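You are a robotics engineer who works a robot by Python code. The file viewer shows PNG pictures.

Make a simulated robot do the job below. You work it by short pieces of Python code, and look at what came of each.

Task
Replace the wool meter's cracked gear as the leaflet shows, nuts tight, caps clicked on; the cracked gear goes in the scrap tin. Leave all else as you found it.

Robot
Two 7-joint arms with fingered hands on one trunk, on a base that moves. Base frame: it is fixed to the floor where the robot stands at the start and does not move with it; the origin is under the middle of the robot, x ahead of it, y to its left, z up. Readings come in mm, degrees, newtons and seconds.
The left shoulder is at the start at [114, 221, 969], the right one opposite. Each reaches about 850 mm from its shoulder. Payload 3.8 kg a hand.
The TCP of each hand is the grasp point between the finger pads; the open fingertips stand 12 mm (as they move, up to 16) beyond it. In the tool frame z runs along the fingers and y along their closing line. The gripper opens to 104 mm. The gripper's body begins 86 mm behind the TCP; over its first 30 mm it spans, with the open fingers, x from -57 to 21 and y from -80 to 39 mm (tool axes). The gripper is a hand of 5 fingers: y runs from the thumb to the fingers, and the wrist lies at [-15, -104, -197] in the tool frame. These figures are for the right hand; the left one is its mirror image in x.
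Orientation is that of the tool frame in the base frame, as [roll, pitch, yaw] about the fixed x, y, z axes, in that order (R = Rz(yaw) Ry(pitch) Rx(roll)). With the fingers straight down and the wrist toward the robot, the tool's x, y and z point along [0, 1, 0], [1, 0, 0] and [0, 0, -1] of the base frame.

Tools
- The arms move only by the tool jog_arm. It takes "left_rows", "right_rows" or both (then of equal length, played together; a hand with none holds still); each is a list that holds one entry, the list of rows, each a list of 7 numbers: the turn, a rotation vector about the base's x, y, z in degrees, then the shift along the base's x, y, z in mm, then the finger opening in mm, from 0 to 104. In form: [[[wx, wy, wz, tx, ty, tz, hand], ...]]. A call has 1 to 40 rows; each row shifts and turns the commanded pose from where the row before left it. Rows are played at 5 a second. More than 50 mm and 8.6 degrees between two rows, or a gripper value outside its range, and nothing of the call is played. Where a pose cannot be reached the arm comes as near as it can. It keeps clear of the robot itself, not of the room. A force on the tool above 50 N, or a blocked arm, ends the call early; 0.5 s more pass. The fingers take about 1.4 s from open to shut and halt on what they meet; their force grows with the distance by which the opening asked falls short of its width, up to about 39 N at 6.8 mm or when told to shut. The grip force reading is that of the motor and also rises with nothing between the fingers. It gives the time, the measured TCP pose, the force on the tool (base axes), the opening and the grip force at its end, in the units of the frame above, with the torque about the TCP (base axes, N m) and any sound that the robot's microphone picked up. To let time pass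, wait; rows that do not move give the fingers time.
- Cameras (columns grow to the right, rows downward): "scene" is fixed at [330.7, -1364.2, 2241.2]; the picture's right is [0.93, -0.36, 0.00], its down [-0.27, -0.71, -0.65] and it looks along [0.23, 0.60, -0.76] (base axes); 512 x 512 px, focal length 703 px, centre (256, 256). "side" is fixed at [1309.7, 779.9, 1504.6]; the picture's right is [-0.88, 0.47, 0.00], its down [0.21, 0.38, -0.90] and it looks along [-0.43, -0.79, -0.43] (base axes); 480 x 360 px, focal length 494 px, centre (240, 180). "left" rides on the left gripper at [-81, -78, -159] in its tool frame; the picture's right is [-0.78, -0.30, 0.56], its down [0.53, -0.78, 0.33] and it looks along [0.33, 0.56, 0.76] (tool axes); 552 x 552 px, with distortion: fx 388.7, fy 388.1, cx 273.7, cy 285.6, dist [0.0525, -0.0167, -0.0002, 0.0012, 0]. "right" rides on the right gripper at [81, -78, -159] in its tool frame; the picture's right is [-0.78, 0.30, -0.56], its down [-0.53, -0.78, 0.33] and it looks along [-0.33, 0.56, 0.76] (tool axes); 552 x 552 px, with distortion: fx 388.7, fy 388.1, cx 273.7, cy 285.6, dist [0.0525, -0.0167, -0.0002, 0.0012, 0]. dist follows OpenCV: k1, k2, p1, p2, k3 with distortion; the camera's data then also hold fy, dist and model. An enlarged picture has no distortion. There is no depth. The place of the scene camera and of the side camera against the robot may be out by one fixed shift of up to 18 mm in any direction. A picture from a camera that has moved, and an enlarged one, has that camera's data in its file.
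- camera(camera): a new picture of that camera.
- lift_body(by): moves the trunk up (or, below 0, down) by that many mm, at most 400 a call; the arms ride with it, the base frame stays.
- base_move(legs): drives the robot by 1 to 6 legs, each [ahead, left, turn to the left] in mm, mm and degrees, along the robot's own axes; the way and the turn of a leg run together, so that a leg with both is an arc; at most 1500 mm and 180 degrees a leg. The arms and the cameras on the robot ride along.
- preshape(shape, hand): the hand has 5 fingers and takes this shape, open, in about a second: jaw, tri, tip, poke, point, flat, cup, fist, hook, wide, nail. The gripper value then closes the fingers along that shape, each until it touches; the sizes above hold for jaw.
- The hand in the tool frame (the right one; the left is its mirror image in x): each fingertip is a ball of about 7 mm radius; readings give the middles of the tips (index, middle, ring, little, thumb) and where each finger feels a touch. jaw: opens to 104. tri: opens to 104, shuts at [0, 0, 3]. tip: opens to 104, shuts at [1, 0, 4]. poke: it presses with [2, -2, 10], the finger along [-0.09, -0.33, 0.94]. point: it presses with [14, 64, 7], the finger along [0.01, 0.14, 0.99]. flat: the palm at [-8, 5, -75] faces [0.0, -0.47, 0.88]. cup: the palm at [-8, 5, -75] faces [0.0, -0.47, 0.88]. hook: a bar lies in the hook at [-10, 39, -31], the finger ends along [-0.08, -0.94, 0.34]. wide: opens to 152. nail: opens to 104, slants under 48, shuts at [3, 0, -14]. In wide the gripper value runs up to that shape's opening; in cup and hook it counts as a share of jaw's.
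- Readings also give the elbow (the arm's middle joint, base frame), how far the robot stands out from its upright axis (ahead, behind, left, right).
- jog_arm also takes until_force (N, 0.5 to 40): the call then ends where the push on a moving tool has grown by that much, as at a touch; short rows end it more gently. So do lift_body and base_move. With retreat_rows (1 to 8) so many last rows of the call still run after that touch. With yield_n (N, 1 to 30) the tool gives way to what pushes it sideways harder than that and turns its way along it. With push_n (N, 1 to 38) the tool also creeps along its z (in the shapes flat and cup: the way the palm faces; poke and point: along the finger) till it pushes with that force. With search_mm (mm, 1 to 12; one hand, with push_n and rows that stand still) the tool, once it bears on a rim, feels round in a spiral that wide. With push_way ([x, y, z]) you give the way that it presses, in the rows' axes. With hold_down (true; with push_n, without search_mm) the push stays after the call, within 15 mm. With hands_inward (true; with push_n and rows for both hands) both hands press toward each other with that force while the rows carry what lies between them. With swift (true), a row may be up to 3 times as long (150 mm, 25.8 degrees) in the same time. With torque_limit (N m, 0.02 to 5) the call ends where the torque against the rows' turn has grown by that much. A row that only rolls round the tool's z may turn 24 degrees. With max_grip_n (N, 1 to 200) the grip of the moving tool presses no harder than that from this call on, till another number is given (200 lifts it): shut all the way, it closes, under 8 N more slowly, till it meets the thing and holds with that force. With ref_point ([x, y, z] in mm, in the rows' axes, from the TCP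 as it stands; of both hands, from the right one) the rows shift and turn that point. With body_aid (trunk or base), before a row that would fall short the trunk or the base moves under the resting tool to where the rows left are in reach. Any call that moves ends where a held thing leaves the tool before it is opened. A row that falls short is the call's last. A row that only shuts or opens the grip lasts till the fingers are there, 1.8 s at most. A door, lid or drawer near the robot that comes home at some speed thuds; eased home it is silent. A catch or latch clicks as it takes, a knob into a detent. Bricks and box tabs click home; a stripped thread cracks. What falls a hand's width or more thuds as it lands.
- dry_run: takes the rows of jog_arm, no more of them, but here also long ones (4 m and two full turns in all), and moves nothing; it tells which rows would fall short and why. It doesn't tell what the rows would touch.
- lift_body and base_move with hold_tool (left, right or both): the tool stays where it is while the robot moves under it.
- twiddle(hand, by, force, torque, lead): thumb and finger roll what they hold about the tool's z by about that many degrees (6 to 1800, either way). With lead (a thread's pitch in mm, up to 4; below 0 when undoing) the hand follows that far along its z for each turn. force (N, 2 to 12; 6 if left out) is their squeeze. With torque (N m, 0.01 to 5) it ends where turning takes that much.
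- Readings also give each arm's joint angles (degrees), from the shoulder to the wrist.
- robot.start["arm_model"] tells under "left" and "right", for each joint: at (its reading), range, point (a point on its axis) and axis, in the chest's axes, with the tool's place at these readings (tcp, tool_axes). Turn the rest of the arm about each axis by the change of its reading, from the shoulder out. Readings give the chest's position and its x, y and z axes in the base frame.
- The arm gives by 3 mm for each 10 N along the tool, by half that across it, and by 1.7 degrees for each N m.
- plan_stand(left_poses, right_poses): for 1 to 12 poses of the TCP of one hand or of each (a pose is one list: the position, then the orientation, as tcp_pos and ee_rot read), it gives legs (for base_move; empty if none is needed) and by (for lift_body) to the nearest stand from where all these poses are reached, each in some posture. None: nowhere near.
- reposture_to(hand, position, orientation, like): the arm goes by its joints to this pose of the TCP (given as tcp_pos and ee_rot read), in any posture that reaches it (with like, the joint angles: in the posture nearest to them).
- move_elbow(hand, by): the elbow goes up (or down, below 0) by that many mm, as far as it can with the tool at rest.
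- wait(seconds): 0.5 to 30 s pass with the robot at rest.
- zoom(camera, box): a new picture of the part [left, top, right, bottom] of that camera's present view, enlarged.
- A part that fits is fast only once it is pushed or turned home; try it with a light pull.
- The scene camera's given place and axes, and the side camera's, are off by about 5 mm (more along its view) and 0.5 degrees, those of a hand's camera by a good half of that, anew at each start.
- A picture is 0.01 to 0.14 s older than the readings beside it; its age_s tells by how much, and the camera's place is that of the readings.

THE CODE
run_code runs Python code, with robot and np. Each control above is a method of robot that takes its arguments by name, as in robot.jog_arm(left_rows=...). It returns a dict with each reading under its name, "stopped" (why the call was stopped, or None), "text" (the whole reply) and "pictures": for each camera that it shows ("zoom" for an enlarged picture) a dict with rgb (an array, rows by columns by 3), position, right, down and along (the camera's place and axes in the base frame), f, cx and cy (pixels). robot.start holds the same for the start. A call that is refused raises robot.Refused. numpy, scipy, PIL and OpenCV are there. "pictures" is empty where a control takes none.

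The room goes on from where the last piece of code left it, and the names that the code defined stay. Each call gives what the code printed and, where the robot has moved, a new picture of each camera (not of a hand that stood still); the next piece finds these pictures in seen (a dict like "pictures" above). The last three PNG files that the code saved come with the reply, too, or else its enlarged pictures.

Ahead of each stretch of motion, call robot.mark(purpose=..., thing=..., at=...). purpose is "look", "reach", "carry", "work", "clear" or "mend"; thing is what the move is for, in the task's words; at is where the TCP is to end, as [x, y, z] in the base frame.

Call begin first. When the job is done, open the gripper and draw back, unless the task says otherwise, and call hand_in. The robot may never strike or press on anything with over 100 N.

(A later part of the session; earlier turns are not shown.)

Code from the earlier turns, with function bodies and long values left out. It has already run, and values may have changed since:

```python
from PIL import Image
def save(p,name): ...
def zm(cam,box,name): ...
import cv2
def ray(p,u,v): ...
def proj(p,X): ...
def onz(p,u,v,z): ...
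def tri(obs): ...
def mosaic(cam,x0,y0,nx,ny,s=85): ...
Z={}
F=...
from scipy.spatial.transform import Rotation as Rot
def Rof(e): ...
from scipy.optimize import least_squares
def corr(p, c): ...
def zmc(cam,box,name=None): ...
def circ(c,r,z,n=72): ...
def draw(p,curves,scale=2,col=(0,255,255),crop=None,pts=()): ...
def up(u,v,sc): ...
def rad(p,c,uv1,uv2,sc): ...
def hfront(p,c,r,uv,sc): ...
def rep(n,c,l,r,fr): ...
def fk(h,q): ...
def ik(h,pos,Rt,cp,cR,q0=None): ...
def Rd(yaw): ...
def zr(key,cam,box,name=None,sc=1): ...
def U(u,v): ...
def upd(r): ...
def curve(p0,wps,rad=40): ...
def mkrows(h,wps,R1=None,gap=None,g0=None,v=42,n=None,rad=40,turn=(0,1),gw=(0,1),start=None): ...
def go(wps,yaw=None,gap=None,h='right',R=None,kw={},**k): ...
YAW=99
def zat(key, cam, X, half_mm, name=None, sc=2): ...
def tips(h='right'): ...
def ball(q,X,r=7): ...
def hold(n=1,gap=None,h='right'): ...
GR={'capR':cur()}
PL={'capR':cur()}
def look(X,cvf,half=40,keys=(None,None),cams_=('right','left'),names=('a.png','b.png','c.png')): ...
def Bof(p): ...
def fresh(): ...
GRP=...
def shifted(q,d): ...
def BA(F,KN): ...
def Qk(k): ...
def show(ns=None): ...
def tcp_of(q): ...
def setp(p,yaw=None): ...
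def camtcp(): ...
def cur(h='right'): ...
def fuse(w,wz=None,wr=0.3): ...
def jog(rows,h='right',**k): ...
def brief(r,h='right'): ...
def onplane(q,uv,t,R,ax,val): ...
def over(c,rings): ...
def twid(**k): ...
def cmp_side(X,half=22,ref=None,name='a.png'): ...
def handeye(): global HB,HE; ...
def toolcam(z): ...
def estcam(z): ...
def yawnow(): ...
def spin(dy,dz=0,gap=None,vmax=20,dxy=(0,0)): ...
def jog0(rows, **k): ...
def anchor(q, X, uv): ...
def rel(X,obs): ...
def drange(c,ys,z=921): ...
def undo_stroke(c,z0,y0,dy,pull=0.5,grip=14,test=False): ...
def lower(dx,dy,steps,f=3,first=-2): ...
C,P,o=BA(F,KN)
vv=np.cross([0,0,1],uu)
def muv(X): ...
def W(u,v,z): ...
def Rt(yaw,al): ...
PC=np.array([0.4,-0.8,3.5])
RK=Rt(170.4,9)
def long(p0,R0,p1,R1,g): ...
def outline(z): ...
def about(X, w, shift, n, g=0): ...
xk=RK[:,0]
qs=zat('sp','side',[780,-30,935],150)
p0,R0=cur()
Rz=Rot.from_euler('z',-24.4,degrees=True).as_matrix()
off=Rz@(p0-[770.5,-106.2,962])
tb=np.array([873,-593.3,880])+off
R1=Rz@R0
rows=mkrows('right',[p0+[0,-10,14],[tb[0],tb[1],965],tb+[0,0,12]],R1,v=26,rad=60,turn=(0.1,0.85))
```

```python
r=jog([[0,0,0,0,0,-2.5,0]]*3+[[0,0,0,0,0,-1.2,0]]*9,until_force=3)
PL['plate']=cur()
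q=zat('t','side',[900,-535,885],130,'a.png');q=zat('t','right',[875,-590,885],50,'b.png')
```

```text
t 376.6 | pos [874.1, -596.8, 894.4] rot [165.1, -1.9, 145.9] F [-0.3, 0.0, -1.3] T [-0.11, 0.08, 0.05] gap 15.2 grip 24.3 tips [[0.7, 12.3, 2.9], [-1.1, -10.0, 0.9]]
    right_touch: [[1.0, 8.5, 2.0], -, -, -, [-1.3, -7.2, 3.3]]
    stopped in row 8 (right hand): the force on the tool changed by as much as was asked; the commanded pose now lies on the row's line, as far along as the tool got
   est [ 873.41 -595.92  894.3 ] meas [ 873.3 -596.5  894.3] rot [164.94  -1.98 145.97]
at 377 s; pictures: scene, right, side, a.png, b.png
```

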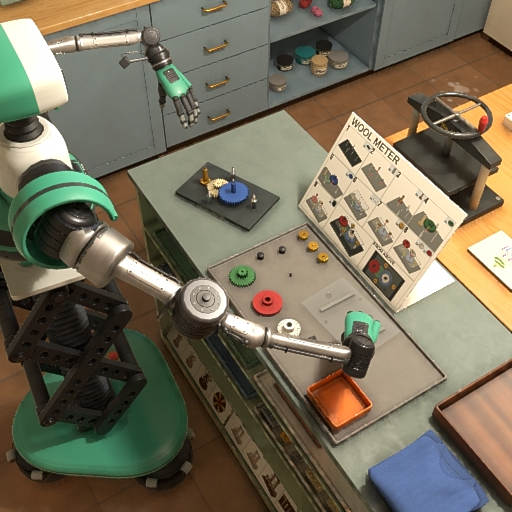

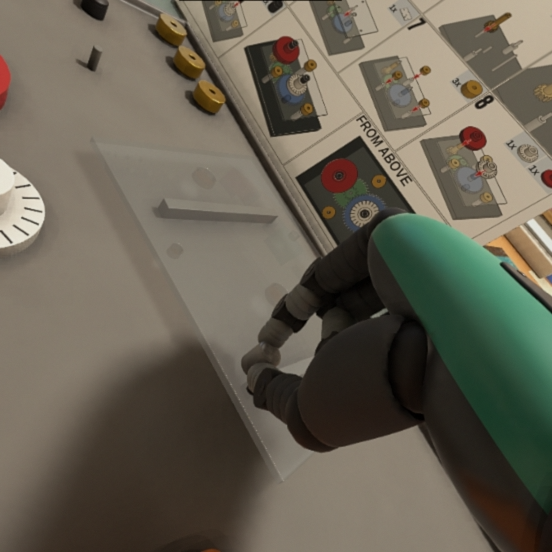

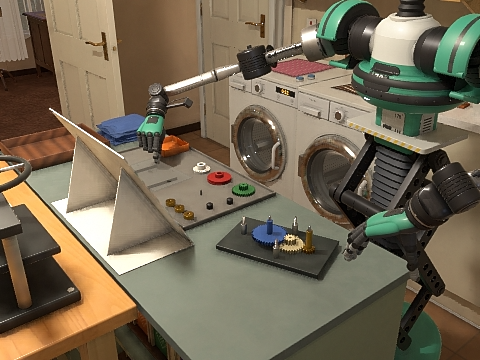

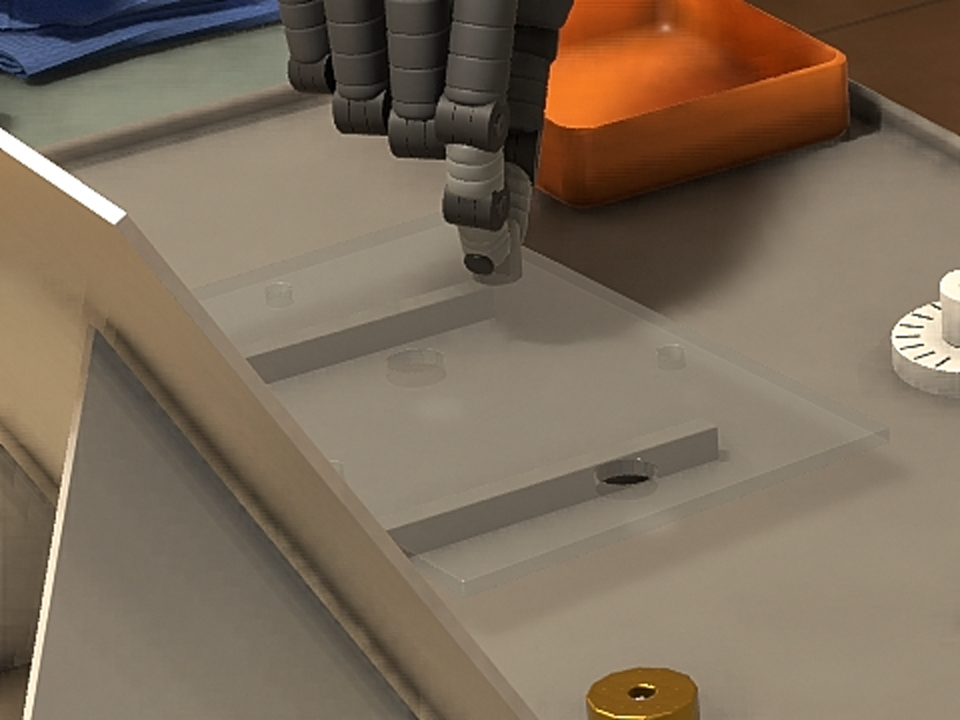

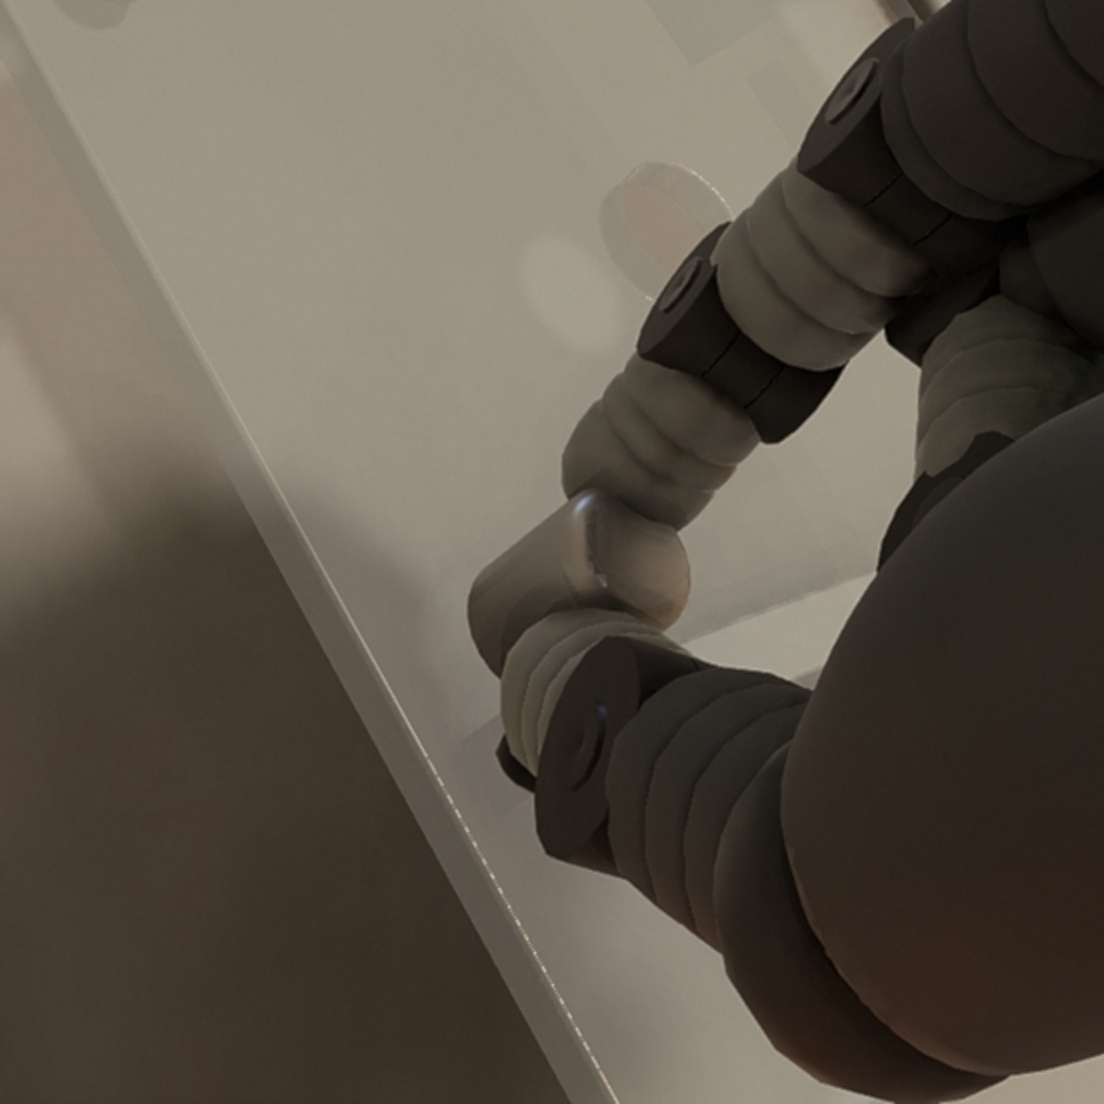

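```python
c=P['pinD'];tD=np.array([c[0],c[1],920.5])-Rd(YAW)@PC;print(tD)
robot.mark(purpose='reach',thing='blue gear',at=tD.tolist())
p0,_=cur()
r=jog(hold(1,21)+mkrows('right',[[p0[0],p0[1],950],[tD[0],tD[1],1000],[tD[0],tD[1],955]],Rd(YAW),30,g0=21,rad=40,turn=(0.1,0.9))+hold(2,30))
qq=look([c[0],c[1],925],over(c,[(7,929.5),(1.8,940.3),(7,895.5)]),55,cams_=('right',))
zr('r14','right',[0,235,310,545],'b.png',2);GRP['r14']='g8'
q=zat('plate1','scene',[900,-535,880],150,'c.png')
print('expected',proj(estcam(Z['tright']),c)*2)
```

```text
[794.67 -50.61 924.  ]
t 381.4 | pos [795.5, -49.4, 955.5] rot [179.6, -0.2, 99.3] F [0.0, -0.2, 0.5] T [-0.02, 0.0, 0.01] gap 27.9 grip 0.0 tips [[0.5, 22.6, 3.8], [-0.4, -23.8, 3.1]]
    right_mean force: [-0.21, -0.28, 0.27]
   est [794.71 -50.39 955.1 ] meas [794.83 -49.74 955.42] rot [179.88  -0.06  99.09]
expected [[637.09 529.38]]
at 381 s; pictures: scene, right, side, a.png, b.png, c.png
```

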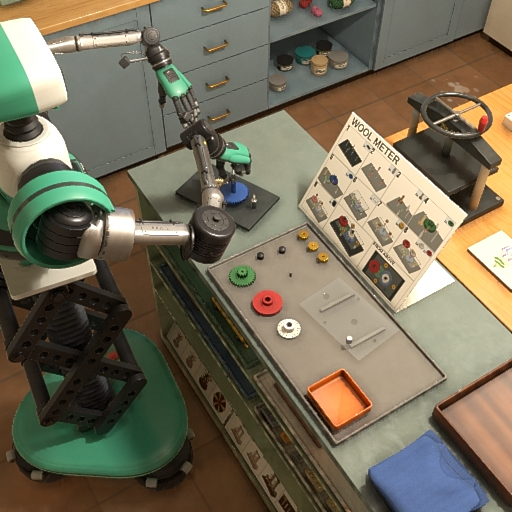

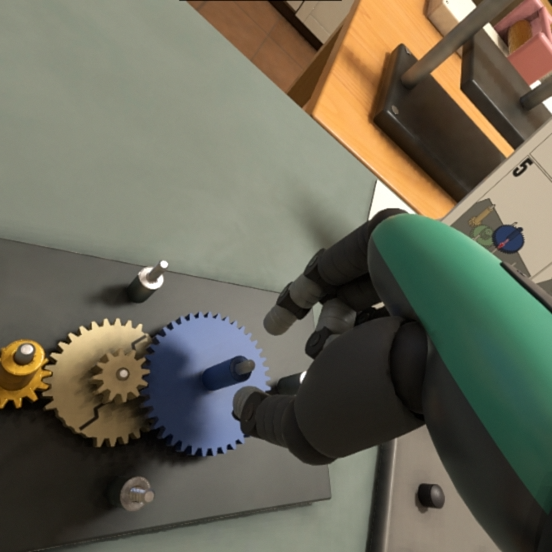

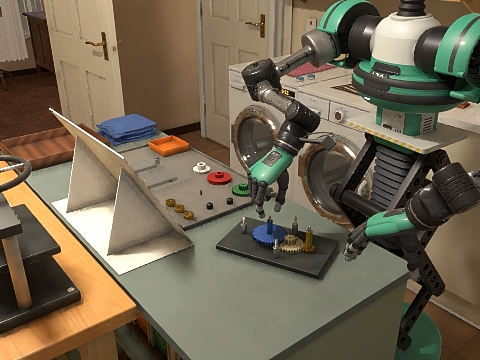

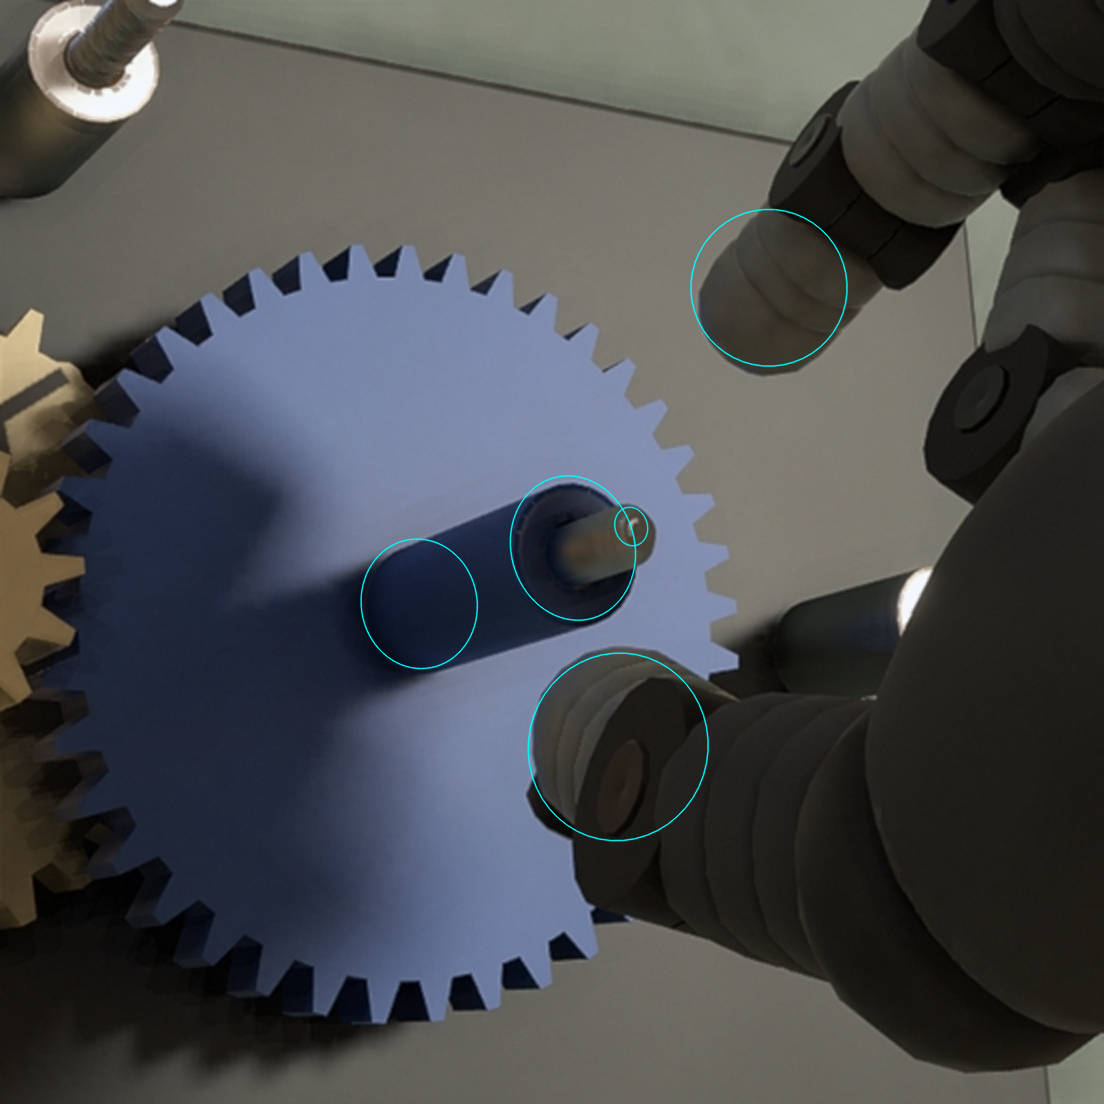

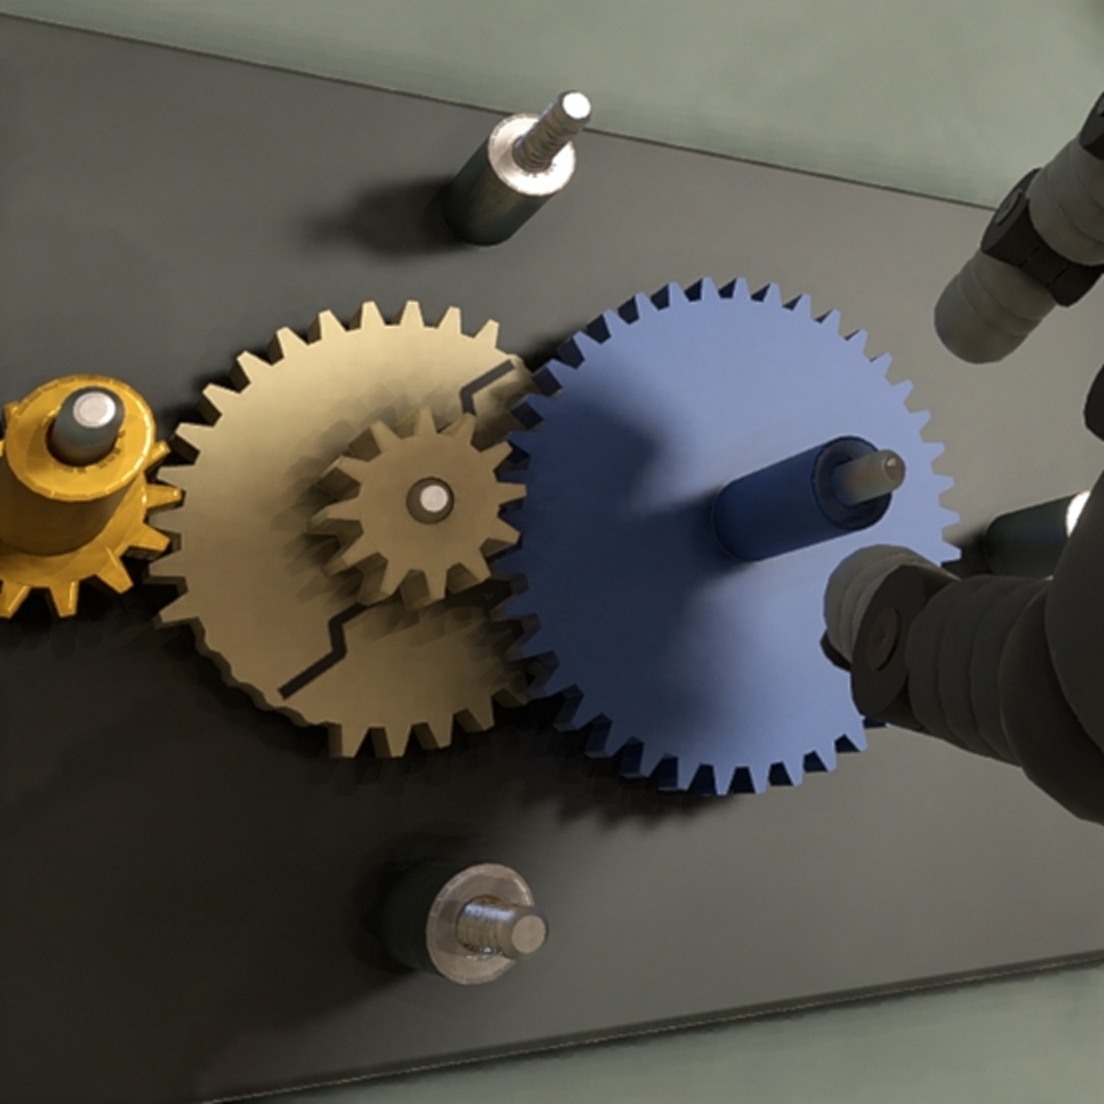

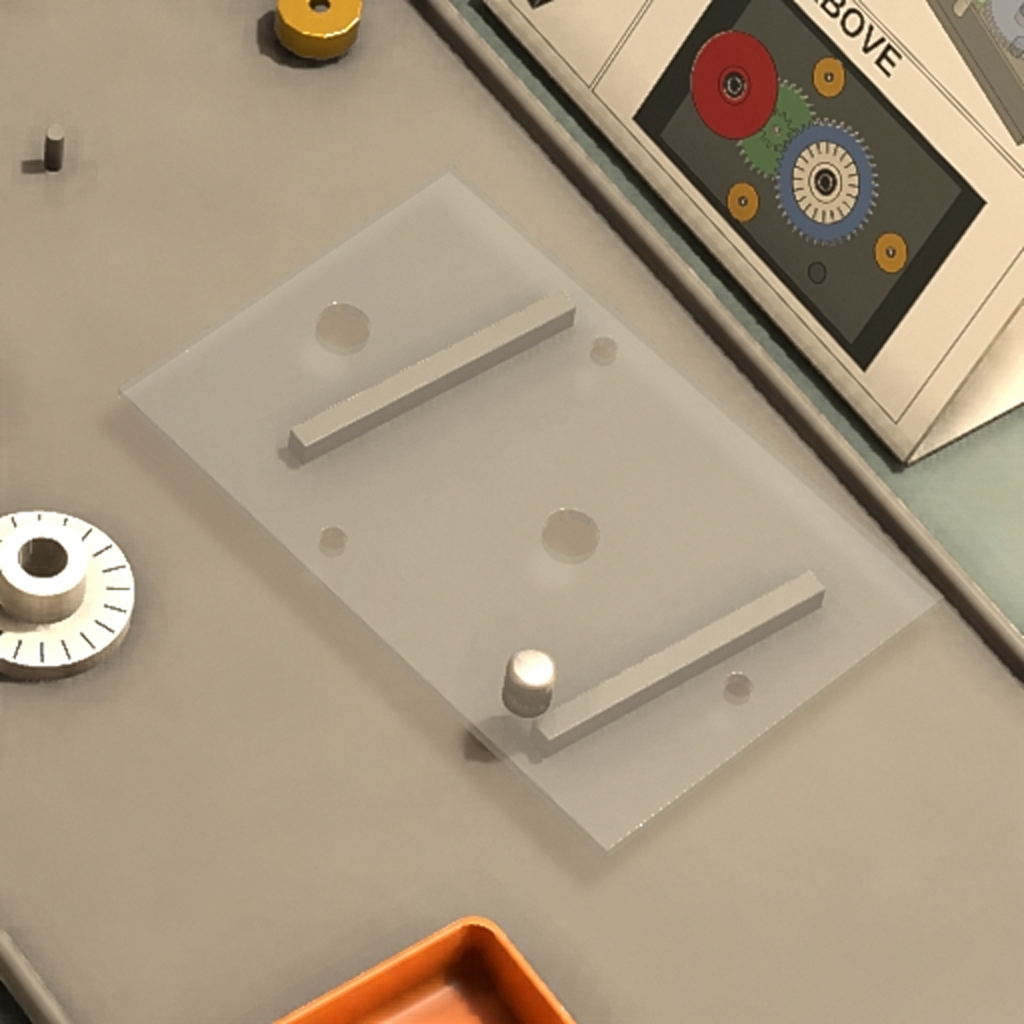

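```python
r=jog0(mkrows('right',[[794.6,-50.5,924.5]],Rd(YAW),22,v=10)+hold(1,0),max_grip_n=12)
GR['blue']=cur()
robot.mark(purpose='carry',thing='blue gear',at=[831.5,-356.2,917])
r=jog([[0,0,0,0,0,z,0] for z in (1.5,2.5,4)+(5,)*13+(4,)],until_force=5)
qq=look([794,-50,960],[],60,cams_=('right','left','side'))
```

```text
t 384.4 | pos [793.5, -50.4, 923.4] rot [179.6, -0.2, 99.3] F [-1.2, 1.0, -1.1] T [0.03, -0.03, 0.0] gap 10.4 grip 11.7 tips [[2.1, 11.2, 3.9], [-0.3, -12.8, 3.6]]
    right_touch: [[2.4, 6.5, 3.4], -, -, -, [0.9, -5.7, 2.5]]
t 388.2 | pos [794.2, -50.9, 1001.0] rot [179.6, -0.2, 99.3] F [0.2, 0.4, -0.9] T [0.0, -0.01, 0.03] gap 8.7 grip 12.4 tips [[0.9, 12.4, 4.2], [4.0, -9.8, 2.6]]
    right_touch: [[1.7, 8.2, 4.4], -, -, -, [3.0, -5.3, 2.9]]
   est [ 794.55  -50.37 1001.32] meas [ 794.4   -49.97 1000.77] rot [179.88  -0.06  99.09]
at 388 s; pictures: scene, right, side, a.png, b.png, c.png
```

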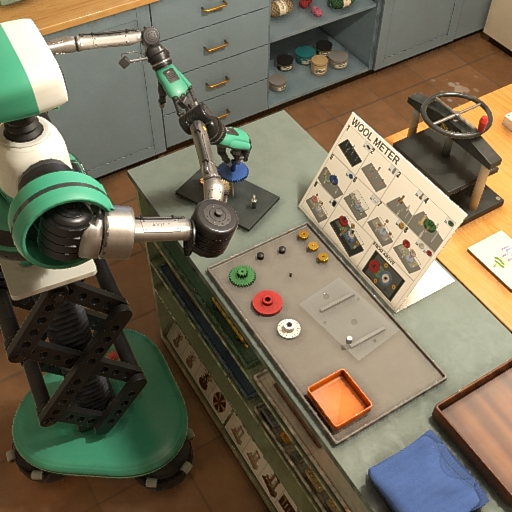

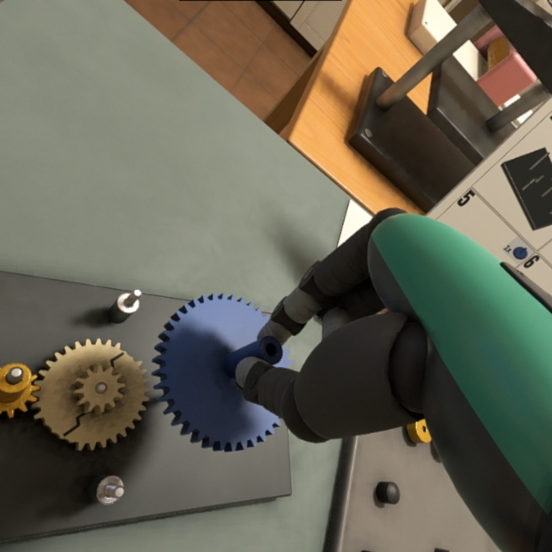

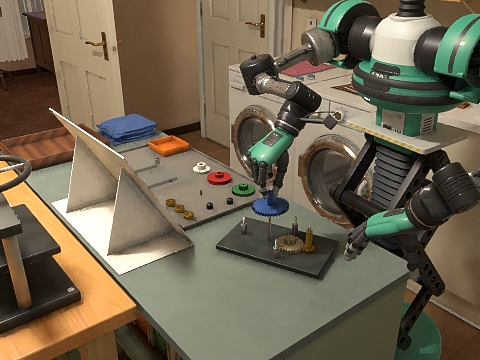

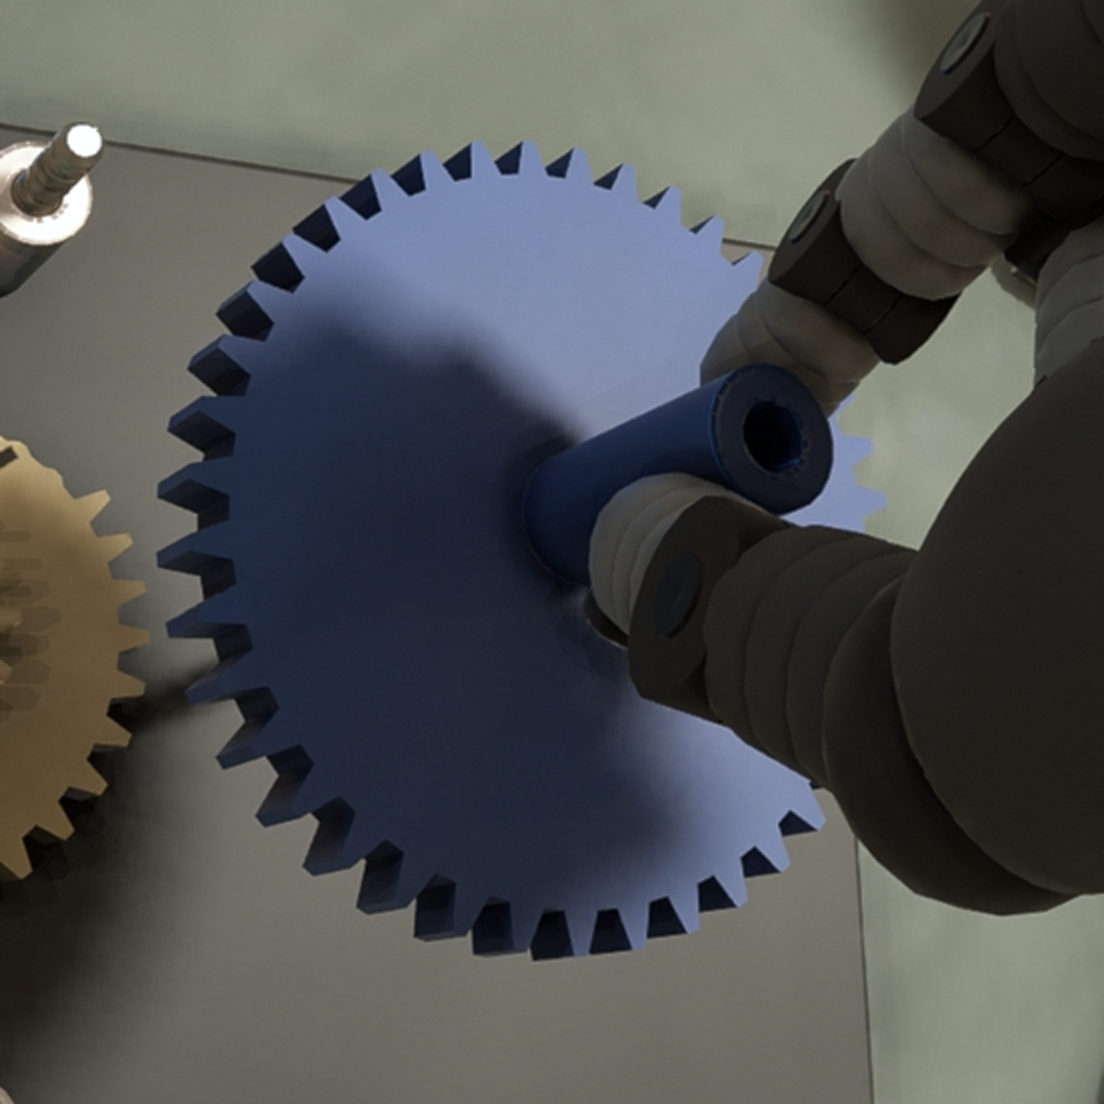

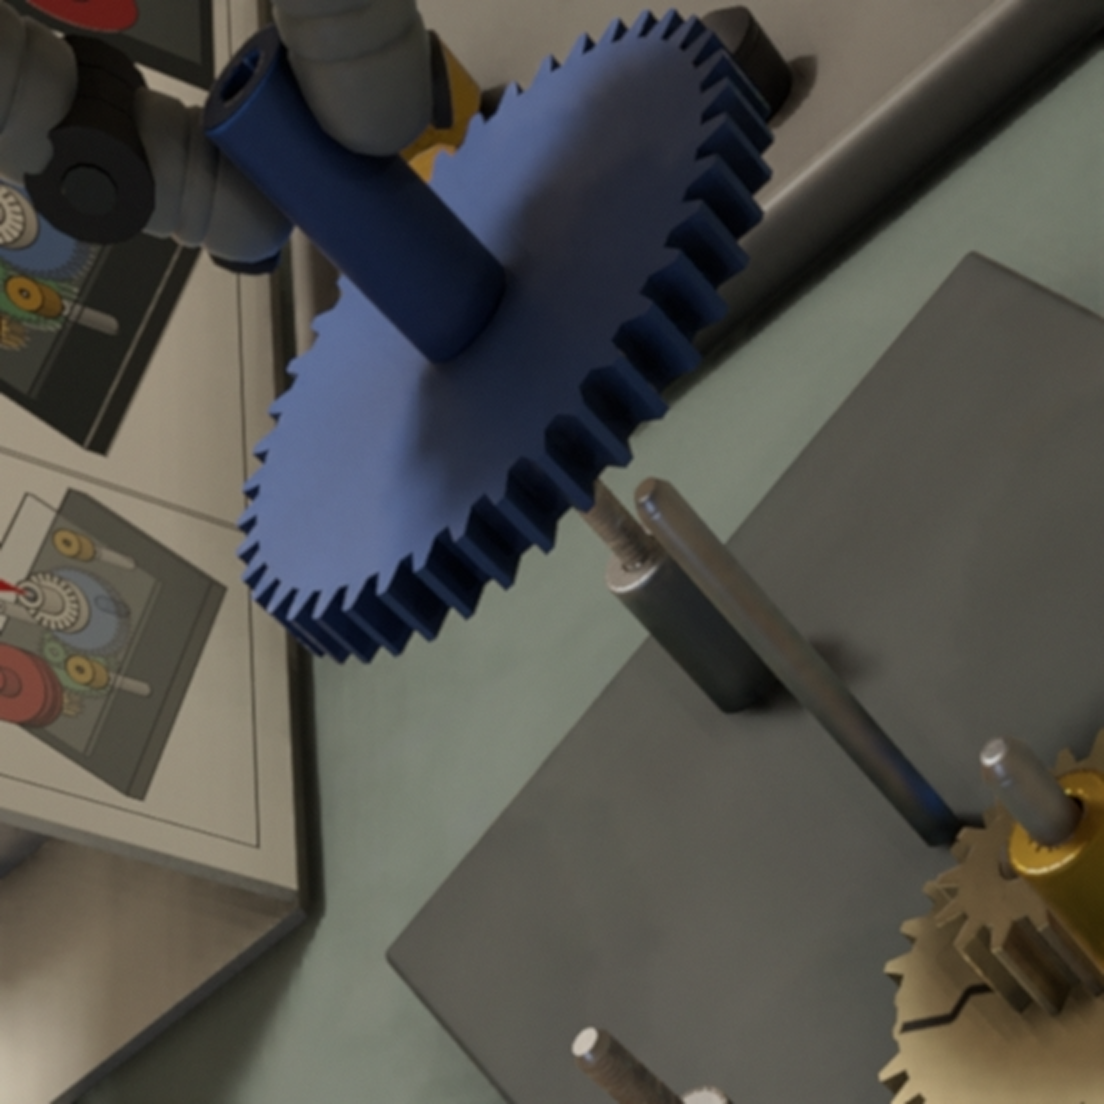

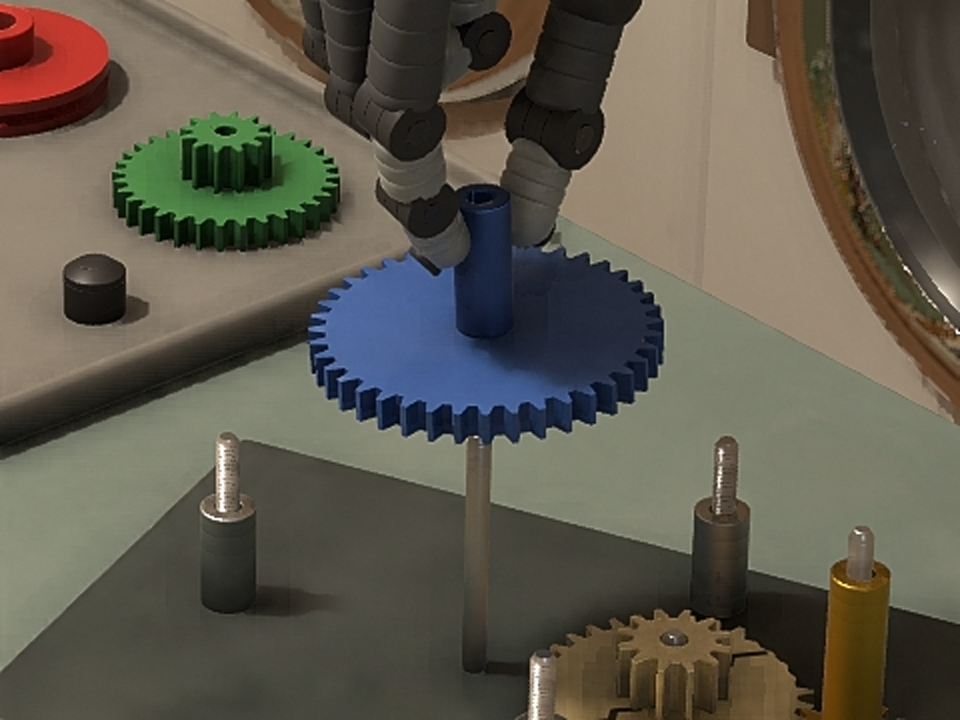

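```python
QB=qq
F['nutB'].append(('r14',*U(575,106)));F['nutA'].append(('r14',*U(527,934)));F['pin'].append(('r14',*U(433,497)));F['pinR'].append(('r14',*U(94,408)));F['pinD'].append(('r14',*U(891,465)))
def pnp(q,obs,prior=(1.2,1.2,1.0,.12,.12,.15)):
    def f(d):
        s_=shifted(q,d);r=list(d/np.array(prior))
        for X,uv in obs: r+=list((proj(s_,X)[0]-U(*uv))/max(0.6,0.12*q['f']/np.linalg.norm(X-q['position'])))
        return r
    o=least_squares(f,np.zeros(6));print('pnp',o.x,'cost %.1f'%o.cost);return shifted(q,o.x)
q14=pnp(corr(Z['r14'],C['right']),[(P['nutB'],(575,106)),(P['nutA'],(527,934)),(P['pin'],(433,497)),(P['pinR'],(94,408)),(P['pinD'],(891,465))])
def rect(q,c,z,half,ppm=10):
    n=int(2*half*ppm);a=(np.arange(n)-n/2+0.5)/ppm;X,Y=np.meshgrid(a,-a)
    uv=proj(q,np.stack([c[0]+X.ravel(),c[1]+Y.ravel(),np.full(n*n,z)],1)).astype(np.float32)
    return cv2.remap(q['rgb'],uv[:,0].reshape(n,n),uv[:,1].reshape(n,n),cv2.INTER_CUBIC)
def gear2d(N,Rt_,Rr,wt,wr,ph=0):
    pts=[]
    for k in range(N):
        a=np.radians(ph)+2*np.pi*k/N;e=np.array([np.cos(a),np.sin(a)]);n=np.array([-e[1],e[0]])
        pts+=[Rr*e-wr/2*n,Rt_*e-wt/2*n,Rt_*e+wt/2*n,Rr*e+wr/2*n]
    return np.array(pts+[pts[0]])
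def rings(im,rs,ppm=10):
    im=im.copy();c=(im.shape[0]-1)/2
    for r_ in rs: cv2.circle(im,(int(c*16),int(c*16)),int(r_*ppm*16),(0,255,255),1,cv2.LINE_AA,4)
    return im
Image.fromarray(rings(rect(q14,P['pinD'],895.5,48),[42,37.5])).save('a.png')
Image.fromarray(rings(rect(q14,P['pin'],883,62,8),[34,29.5],8)).save('b.png')
Image.fromarray(rings(rect(q14,P['pin'],897.5,20,20),[14,9.5],20)).save('c.png')
```

```text
pnp [-0.04  0.47 -0.19  0.09 -0.08 -0.04] cost 7.2
at 388 s; pictures: a.png, b.png, c.png
```

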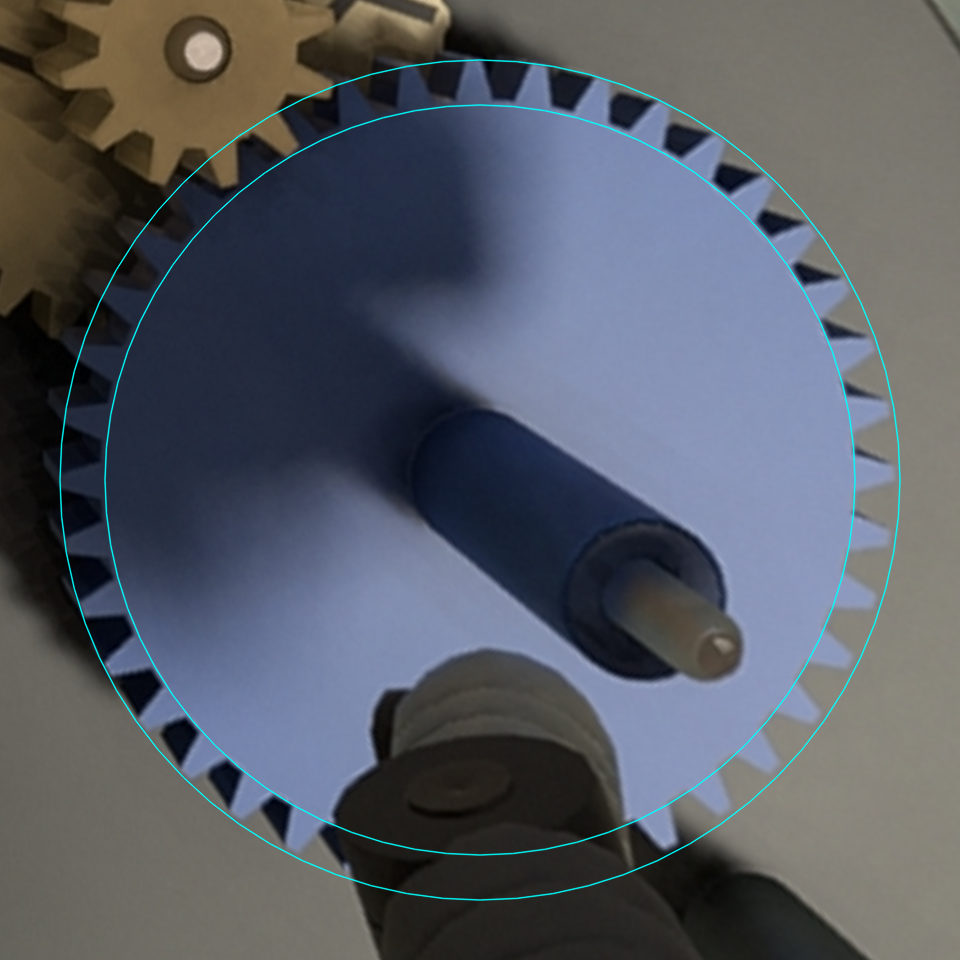

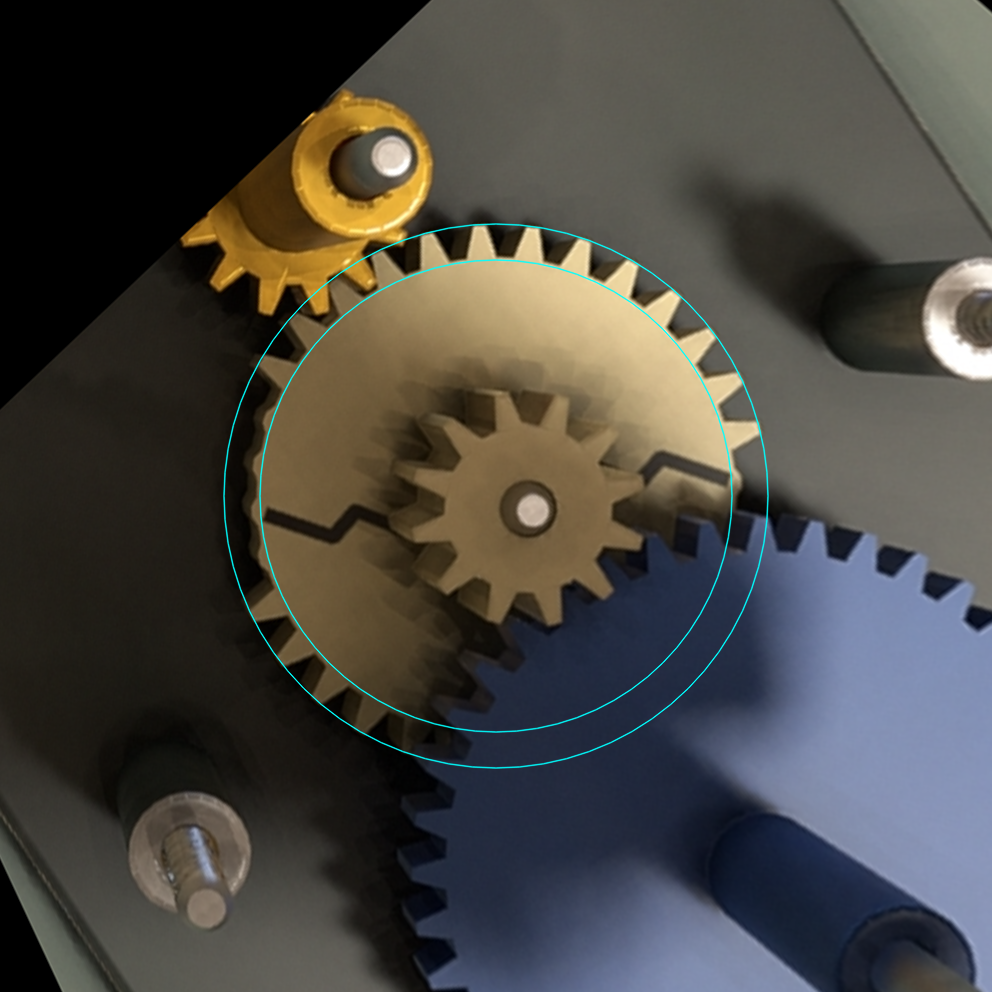

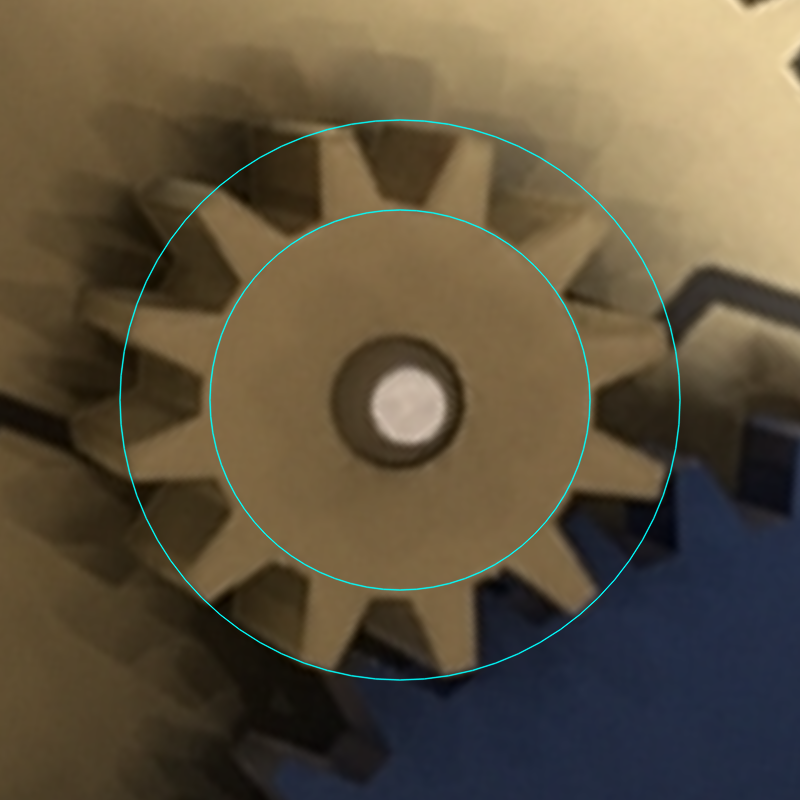

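```python
from scipy.optimize import minimize
from scipy.ndimage import map_coordinates,gaussian_filter
GEAR={'blue':(40,41.8,37.7,1.3,3.5),'big':(32,33.8,29.7,1.3,3.5),'pinion':(12,13.8,9.7,1.3,3.3)}
def gsamples(g):
    pts=gear2d(*g);A=[];Nn=[]
    for i in range(len(pts)-1):
        a,b=pts[i],pts[i+1];t=(b-a)/np.linalg.norm(b-a);n=np.array([t[1],-t[0]])
        for f in ((0.25,0.5,0.75) if i%2==0 else (0.5,)): A.append(a+(b-a)*f);Nn.append(n)
    return np.array(A),np.array(Nn)
def gpose(x): return np.array(x[:3]),Rot.from_rotvec([x[3],x[4],0],degrees=True).as_matrix()@Rot.from_euler('z',x[5],degrees=True).as_matrix()
def gfit(qs_,g,x0,free=(0,1,2,3,4,5),tries=6,verbose=True):
    A,Nn=gsamples(g);x0=np.array(x0,float);free=list(free);best=None
    def mk(eps):
        out=[]
        for q in qs_:
            ppm=q['f']/np.linalg.norm(x0[:3]-q['position']);im=np.log(q['rgb'].astype(float)+12)
            out.append([gaussian_filter(im[...,c],max(0.6,eps*ppm*0.6)) for c in range(3)])
        return out
    def score(x,eps,ims):
        t,R=gpose(x);tot=0
        for q,im in zip(qs_,ims):
            v=[]
            for sg in(-1,1):
                uv=proj(q,t+np.c_[A+sg*eps*Nn,np.zeros(len(A))]@R.T);v.append(np.stack([map_coordinates(c,[uv[:,1],uv[:,0]],order=1,mode='nearest') for c in im],1))
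            d=(v[0]-v[1]).mean(1);tot+=np.tanh(np.where(d>0,d,-0.3*d)/0.5).mean()
        return tot
    I={e:mk(e) for e in(0.7,0.3)};sc=np.array([1,1,1,1.5,1.5,180/g[0]/2])
    for k in range(tries):
        x=x0.copy()
        if 5 in free: x[5]+=360/g[0]*k/tries
        for e in(0.7,0.3):
            def f(y): z=x.copy();z[free]+=y*sc[free];return -score(z,e,I[e])
            n=len(free);o=minimize(f,np.zeros(n),method='Nelder-Mead',options={'initial_simplex':np.vstack([np.zeros(n),np.eye(n)*e*1.3]),'xatol':0.01,'fatol':1e-4,'maxfev':900})
            x[free]+=o.x*sc[free]
        if best is None or o.fun<best[0]: best=(o.fun,x.copy())
    x=best[1];x[5]%=360/g[0]
    if verbose: print('fit',x,'score %.3f'%-best[0])
    return x
def gcurve(g,x): t,R=gpose(x);p=gear2d(*g);return t+np.c_[p,np.zeros(len(p))]@R.T
xb0=gfit([q14],GEAR['blue'],[*P['pinD'][:2],895,0,0,0],tries=3)
qr=estcam(Z['tright']);t,R=cur()
x=gfit([qr],GEAR['blue'],[t[0]+0.5,t[1]+1.5,t[2]-29.5,-2,0,0]);tb_,Rb_=gpose(x)
print('axis',Rb_[:,2],'hub bottom - tcp',tb_-Rb_[:,2]*22-t,'top - tcp',tb_+Rb_[:,2]*34.5-t)
def axc(x,rs): 
    t_,R_=gpose(x);return [t_+circ([0,0],r_,z_)@R_.T for r_,z_ in rs]
Image.fromarray(draw(qr,[gcurve(GEAR['blue'],x)]+axc(x,[(7,34.5),(3.3,34.5),(7,0)]),2)).save('a.png')
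Image.fromarray(draw(QB[2],[gcurve(GEAR['blue'],x)]+axc(x,[(7,34.5),(7,0)]),2)).save('b.png')
```

```text
fit [793.34 -49.9  896.     0.14   0.07   0.54] score 0.517
fit [793.92 -47.31 971.72   0.7    3.24   4.45] score 0.493
axis [ 0.06 -0.01  1.  ] hub bottom - tcp [ -1.87   3.32 -51.56] top - tcp [1.32 2.64 4.84]
at 388 s; pictures: a.png, b.png
```

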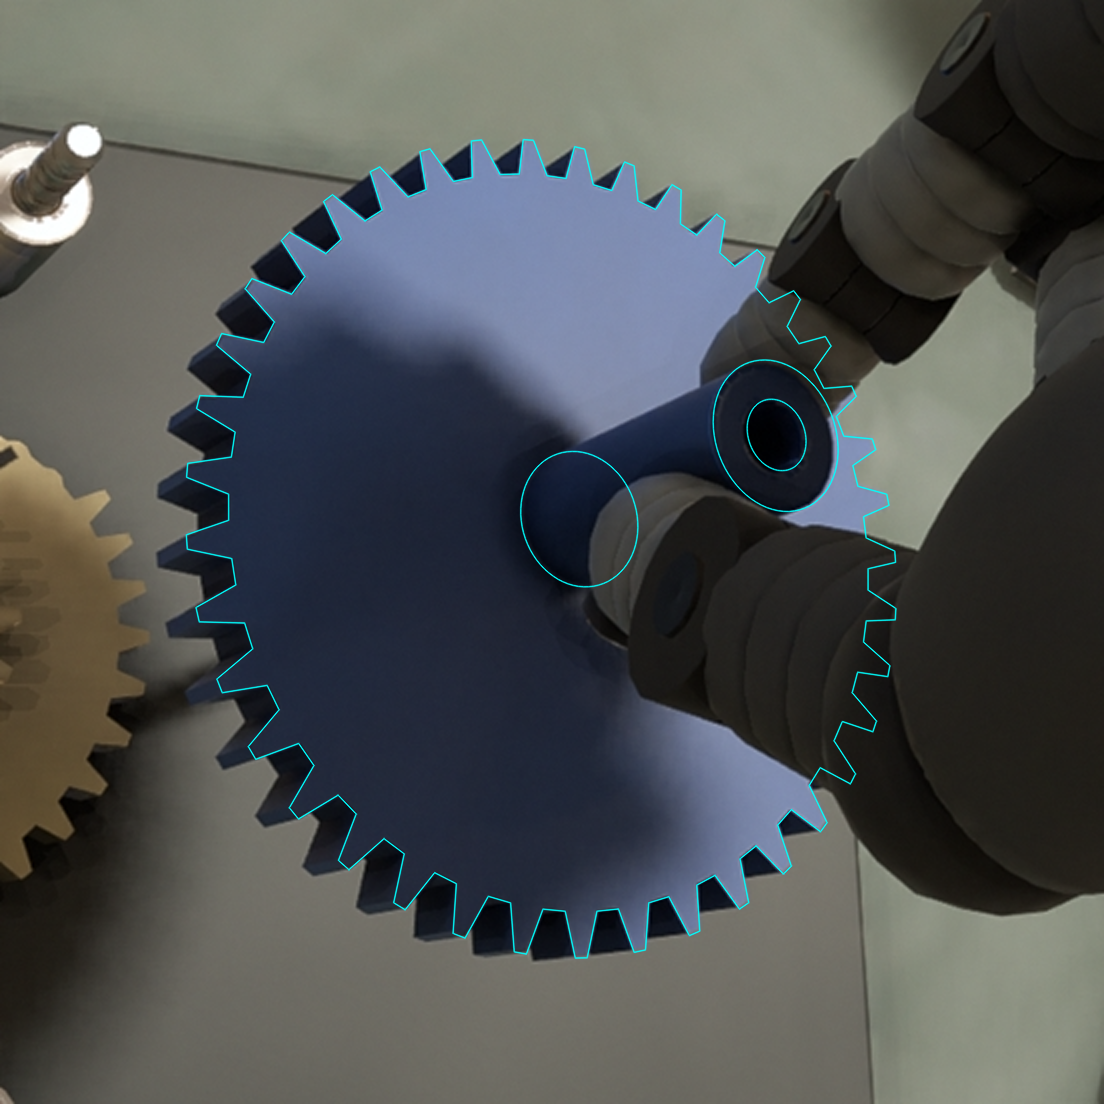

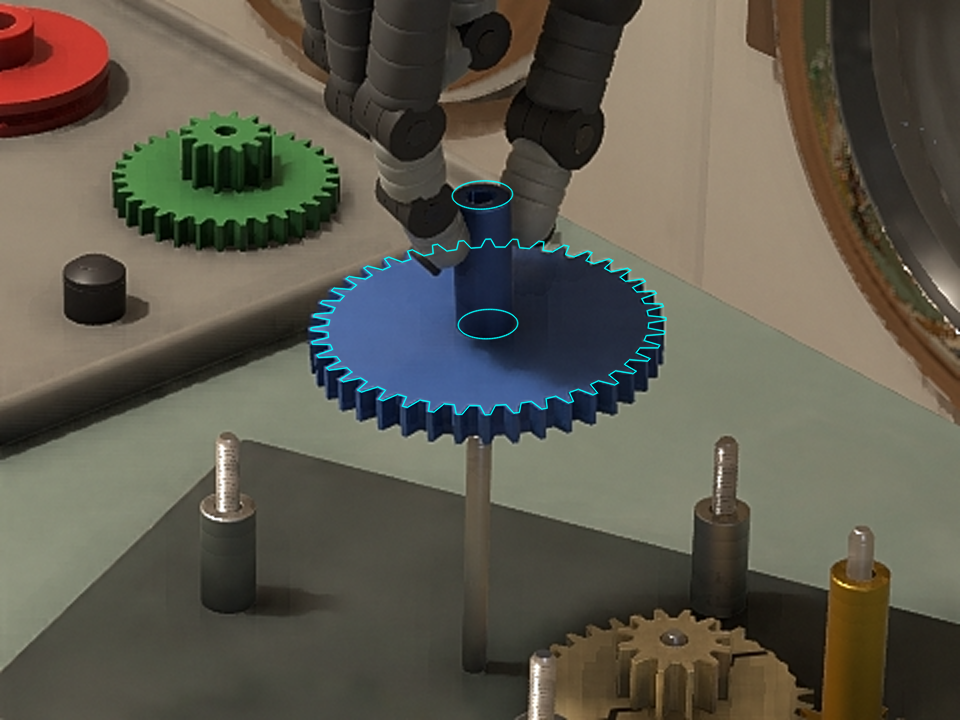

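```python
def place_pose(x,depth,target,dyaw=0,k=1.0):
    # TCP pose that brings the held gear level, its bottom centre at target
    t,R=cur();tg,Rg=gpose(x);b=tg-Rg[:,2]*depth
    Rl=Rot.from_euler('z',dyaw,degrees=True).as_matrix()@Rot.from_rotvec([-x[3]*k,-x[4]*k,0],degrees=True).as_matrix()
    return np.array(target,float)+Rl@(t-b),Rl@R
x[4]=2.9
t1,R1=place_pose(x,22,[*P['peg4'][:2],887]);print(t1)
p0,_=cur()
r=jog(mkrows('right',[p0+[0,-15,8],[t1[0],t1[1],985],t1],R1,v=30,rad=35)+hold(2))
def heldfit(g,x0,half=60,tries=6):
    q=zat('tright','right',x0[:3],half);qr=estcam(Z['tright']);x=gfit([qr],g,x0,tries=tries);return qr,x
qr,x=heldfit(GEAR['blue'],[*P['peg4'][:2],909,0,0,0]);tg,Rg=gpose(x);print('bottom - peg',tg-Rg[:,2]*22-P['peg4'])
zr('t2','right',[0,100,400,500]);q2=estcam(Z['t2'])
Image.fromarray(draw(q2,[gcurve(GEAR['blue'],x)]+[circ(P[n],3.3,881) for n in('peg1','peg2','peg3')]+[circ(P['green'],3.5,890)],2)).save('a.png')
for cam,nm in(('side','b.png'),('left','c.png')):
    q=zat('t'+cam,cam,[*P['peg4'][:2],900],55);Image.fromarray(draw(q,[gcurve(GEAR['blue'],x),circ(P['peg4'],2.7,865.5),circ(P['peg4'],2.7,881.3)]+axc(x,[(7,34.5),(7,-22)]),2)).save(nm)
```

```text
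[ 830.69 -359.23  938.63]
t 391.7 | pos [831.2, -358.7, 938.9] rot [177.2, 1.1, 98.8] F [0.5, 0.8, 0.6] T [-0.03, 0.03, 0.02] gap 9.1 grip 12.1 tips [[1.6, 11.5, 3.3], [-0.2, -12.4, 3.3]]
    right_mean force: [-0.01, 0.19, -0.32]
    right_touch: [[0.3, 7.2, 3.0], -, -, -, [-0.9, -5.5, 3.2]]
   est [ 830.76 -359.01  938.69] meas [ 830.96 -358.36  938.89] rot [177.15   1.09  98.99]
fit [ 831.94 -358.97  908.84   -0.85   -2.03    8.38] score 0.512
bottom - peg [ 1.16 -2.76  5.55]
at 392 s; pictures: scene, right, side, a.png, b.png, c.png
```

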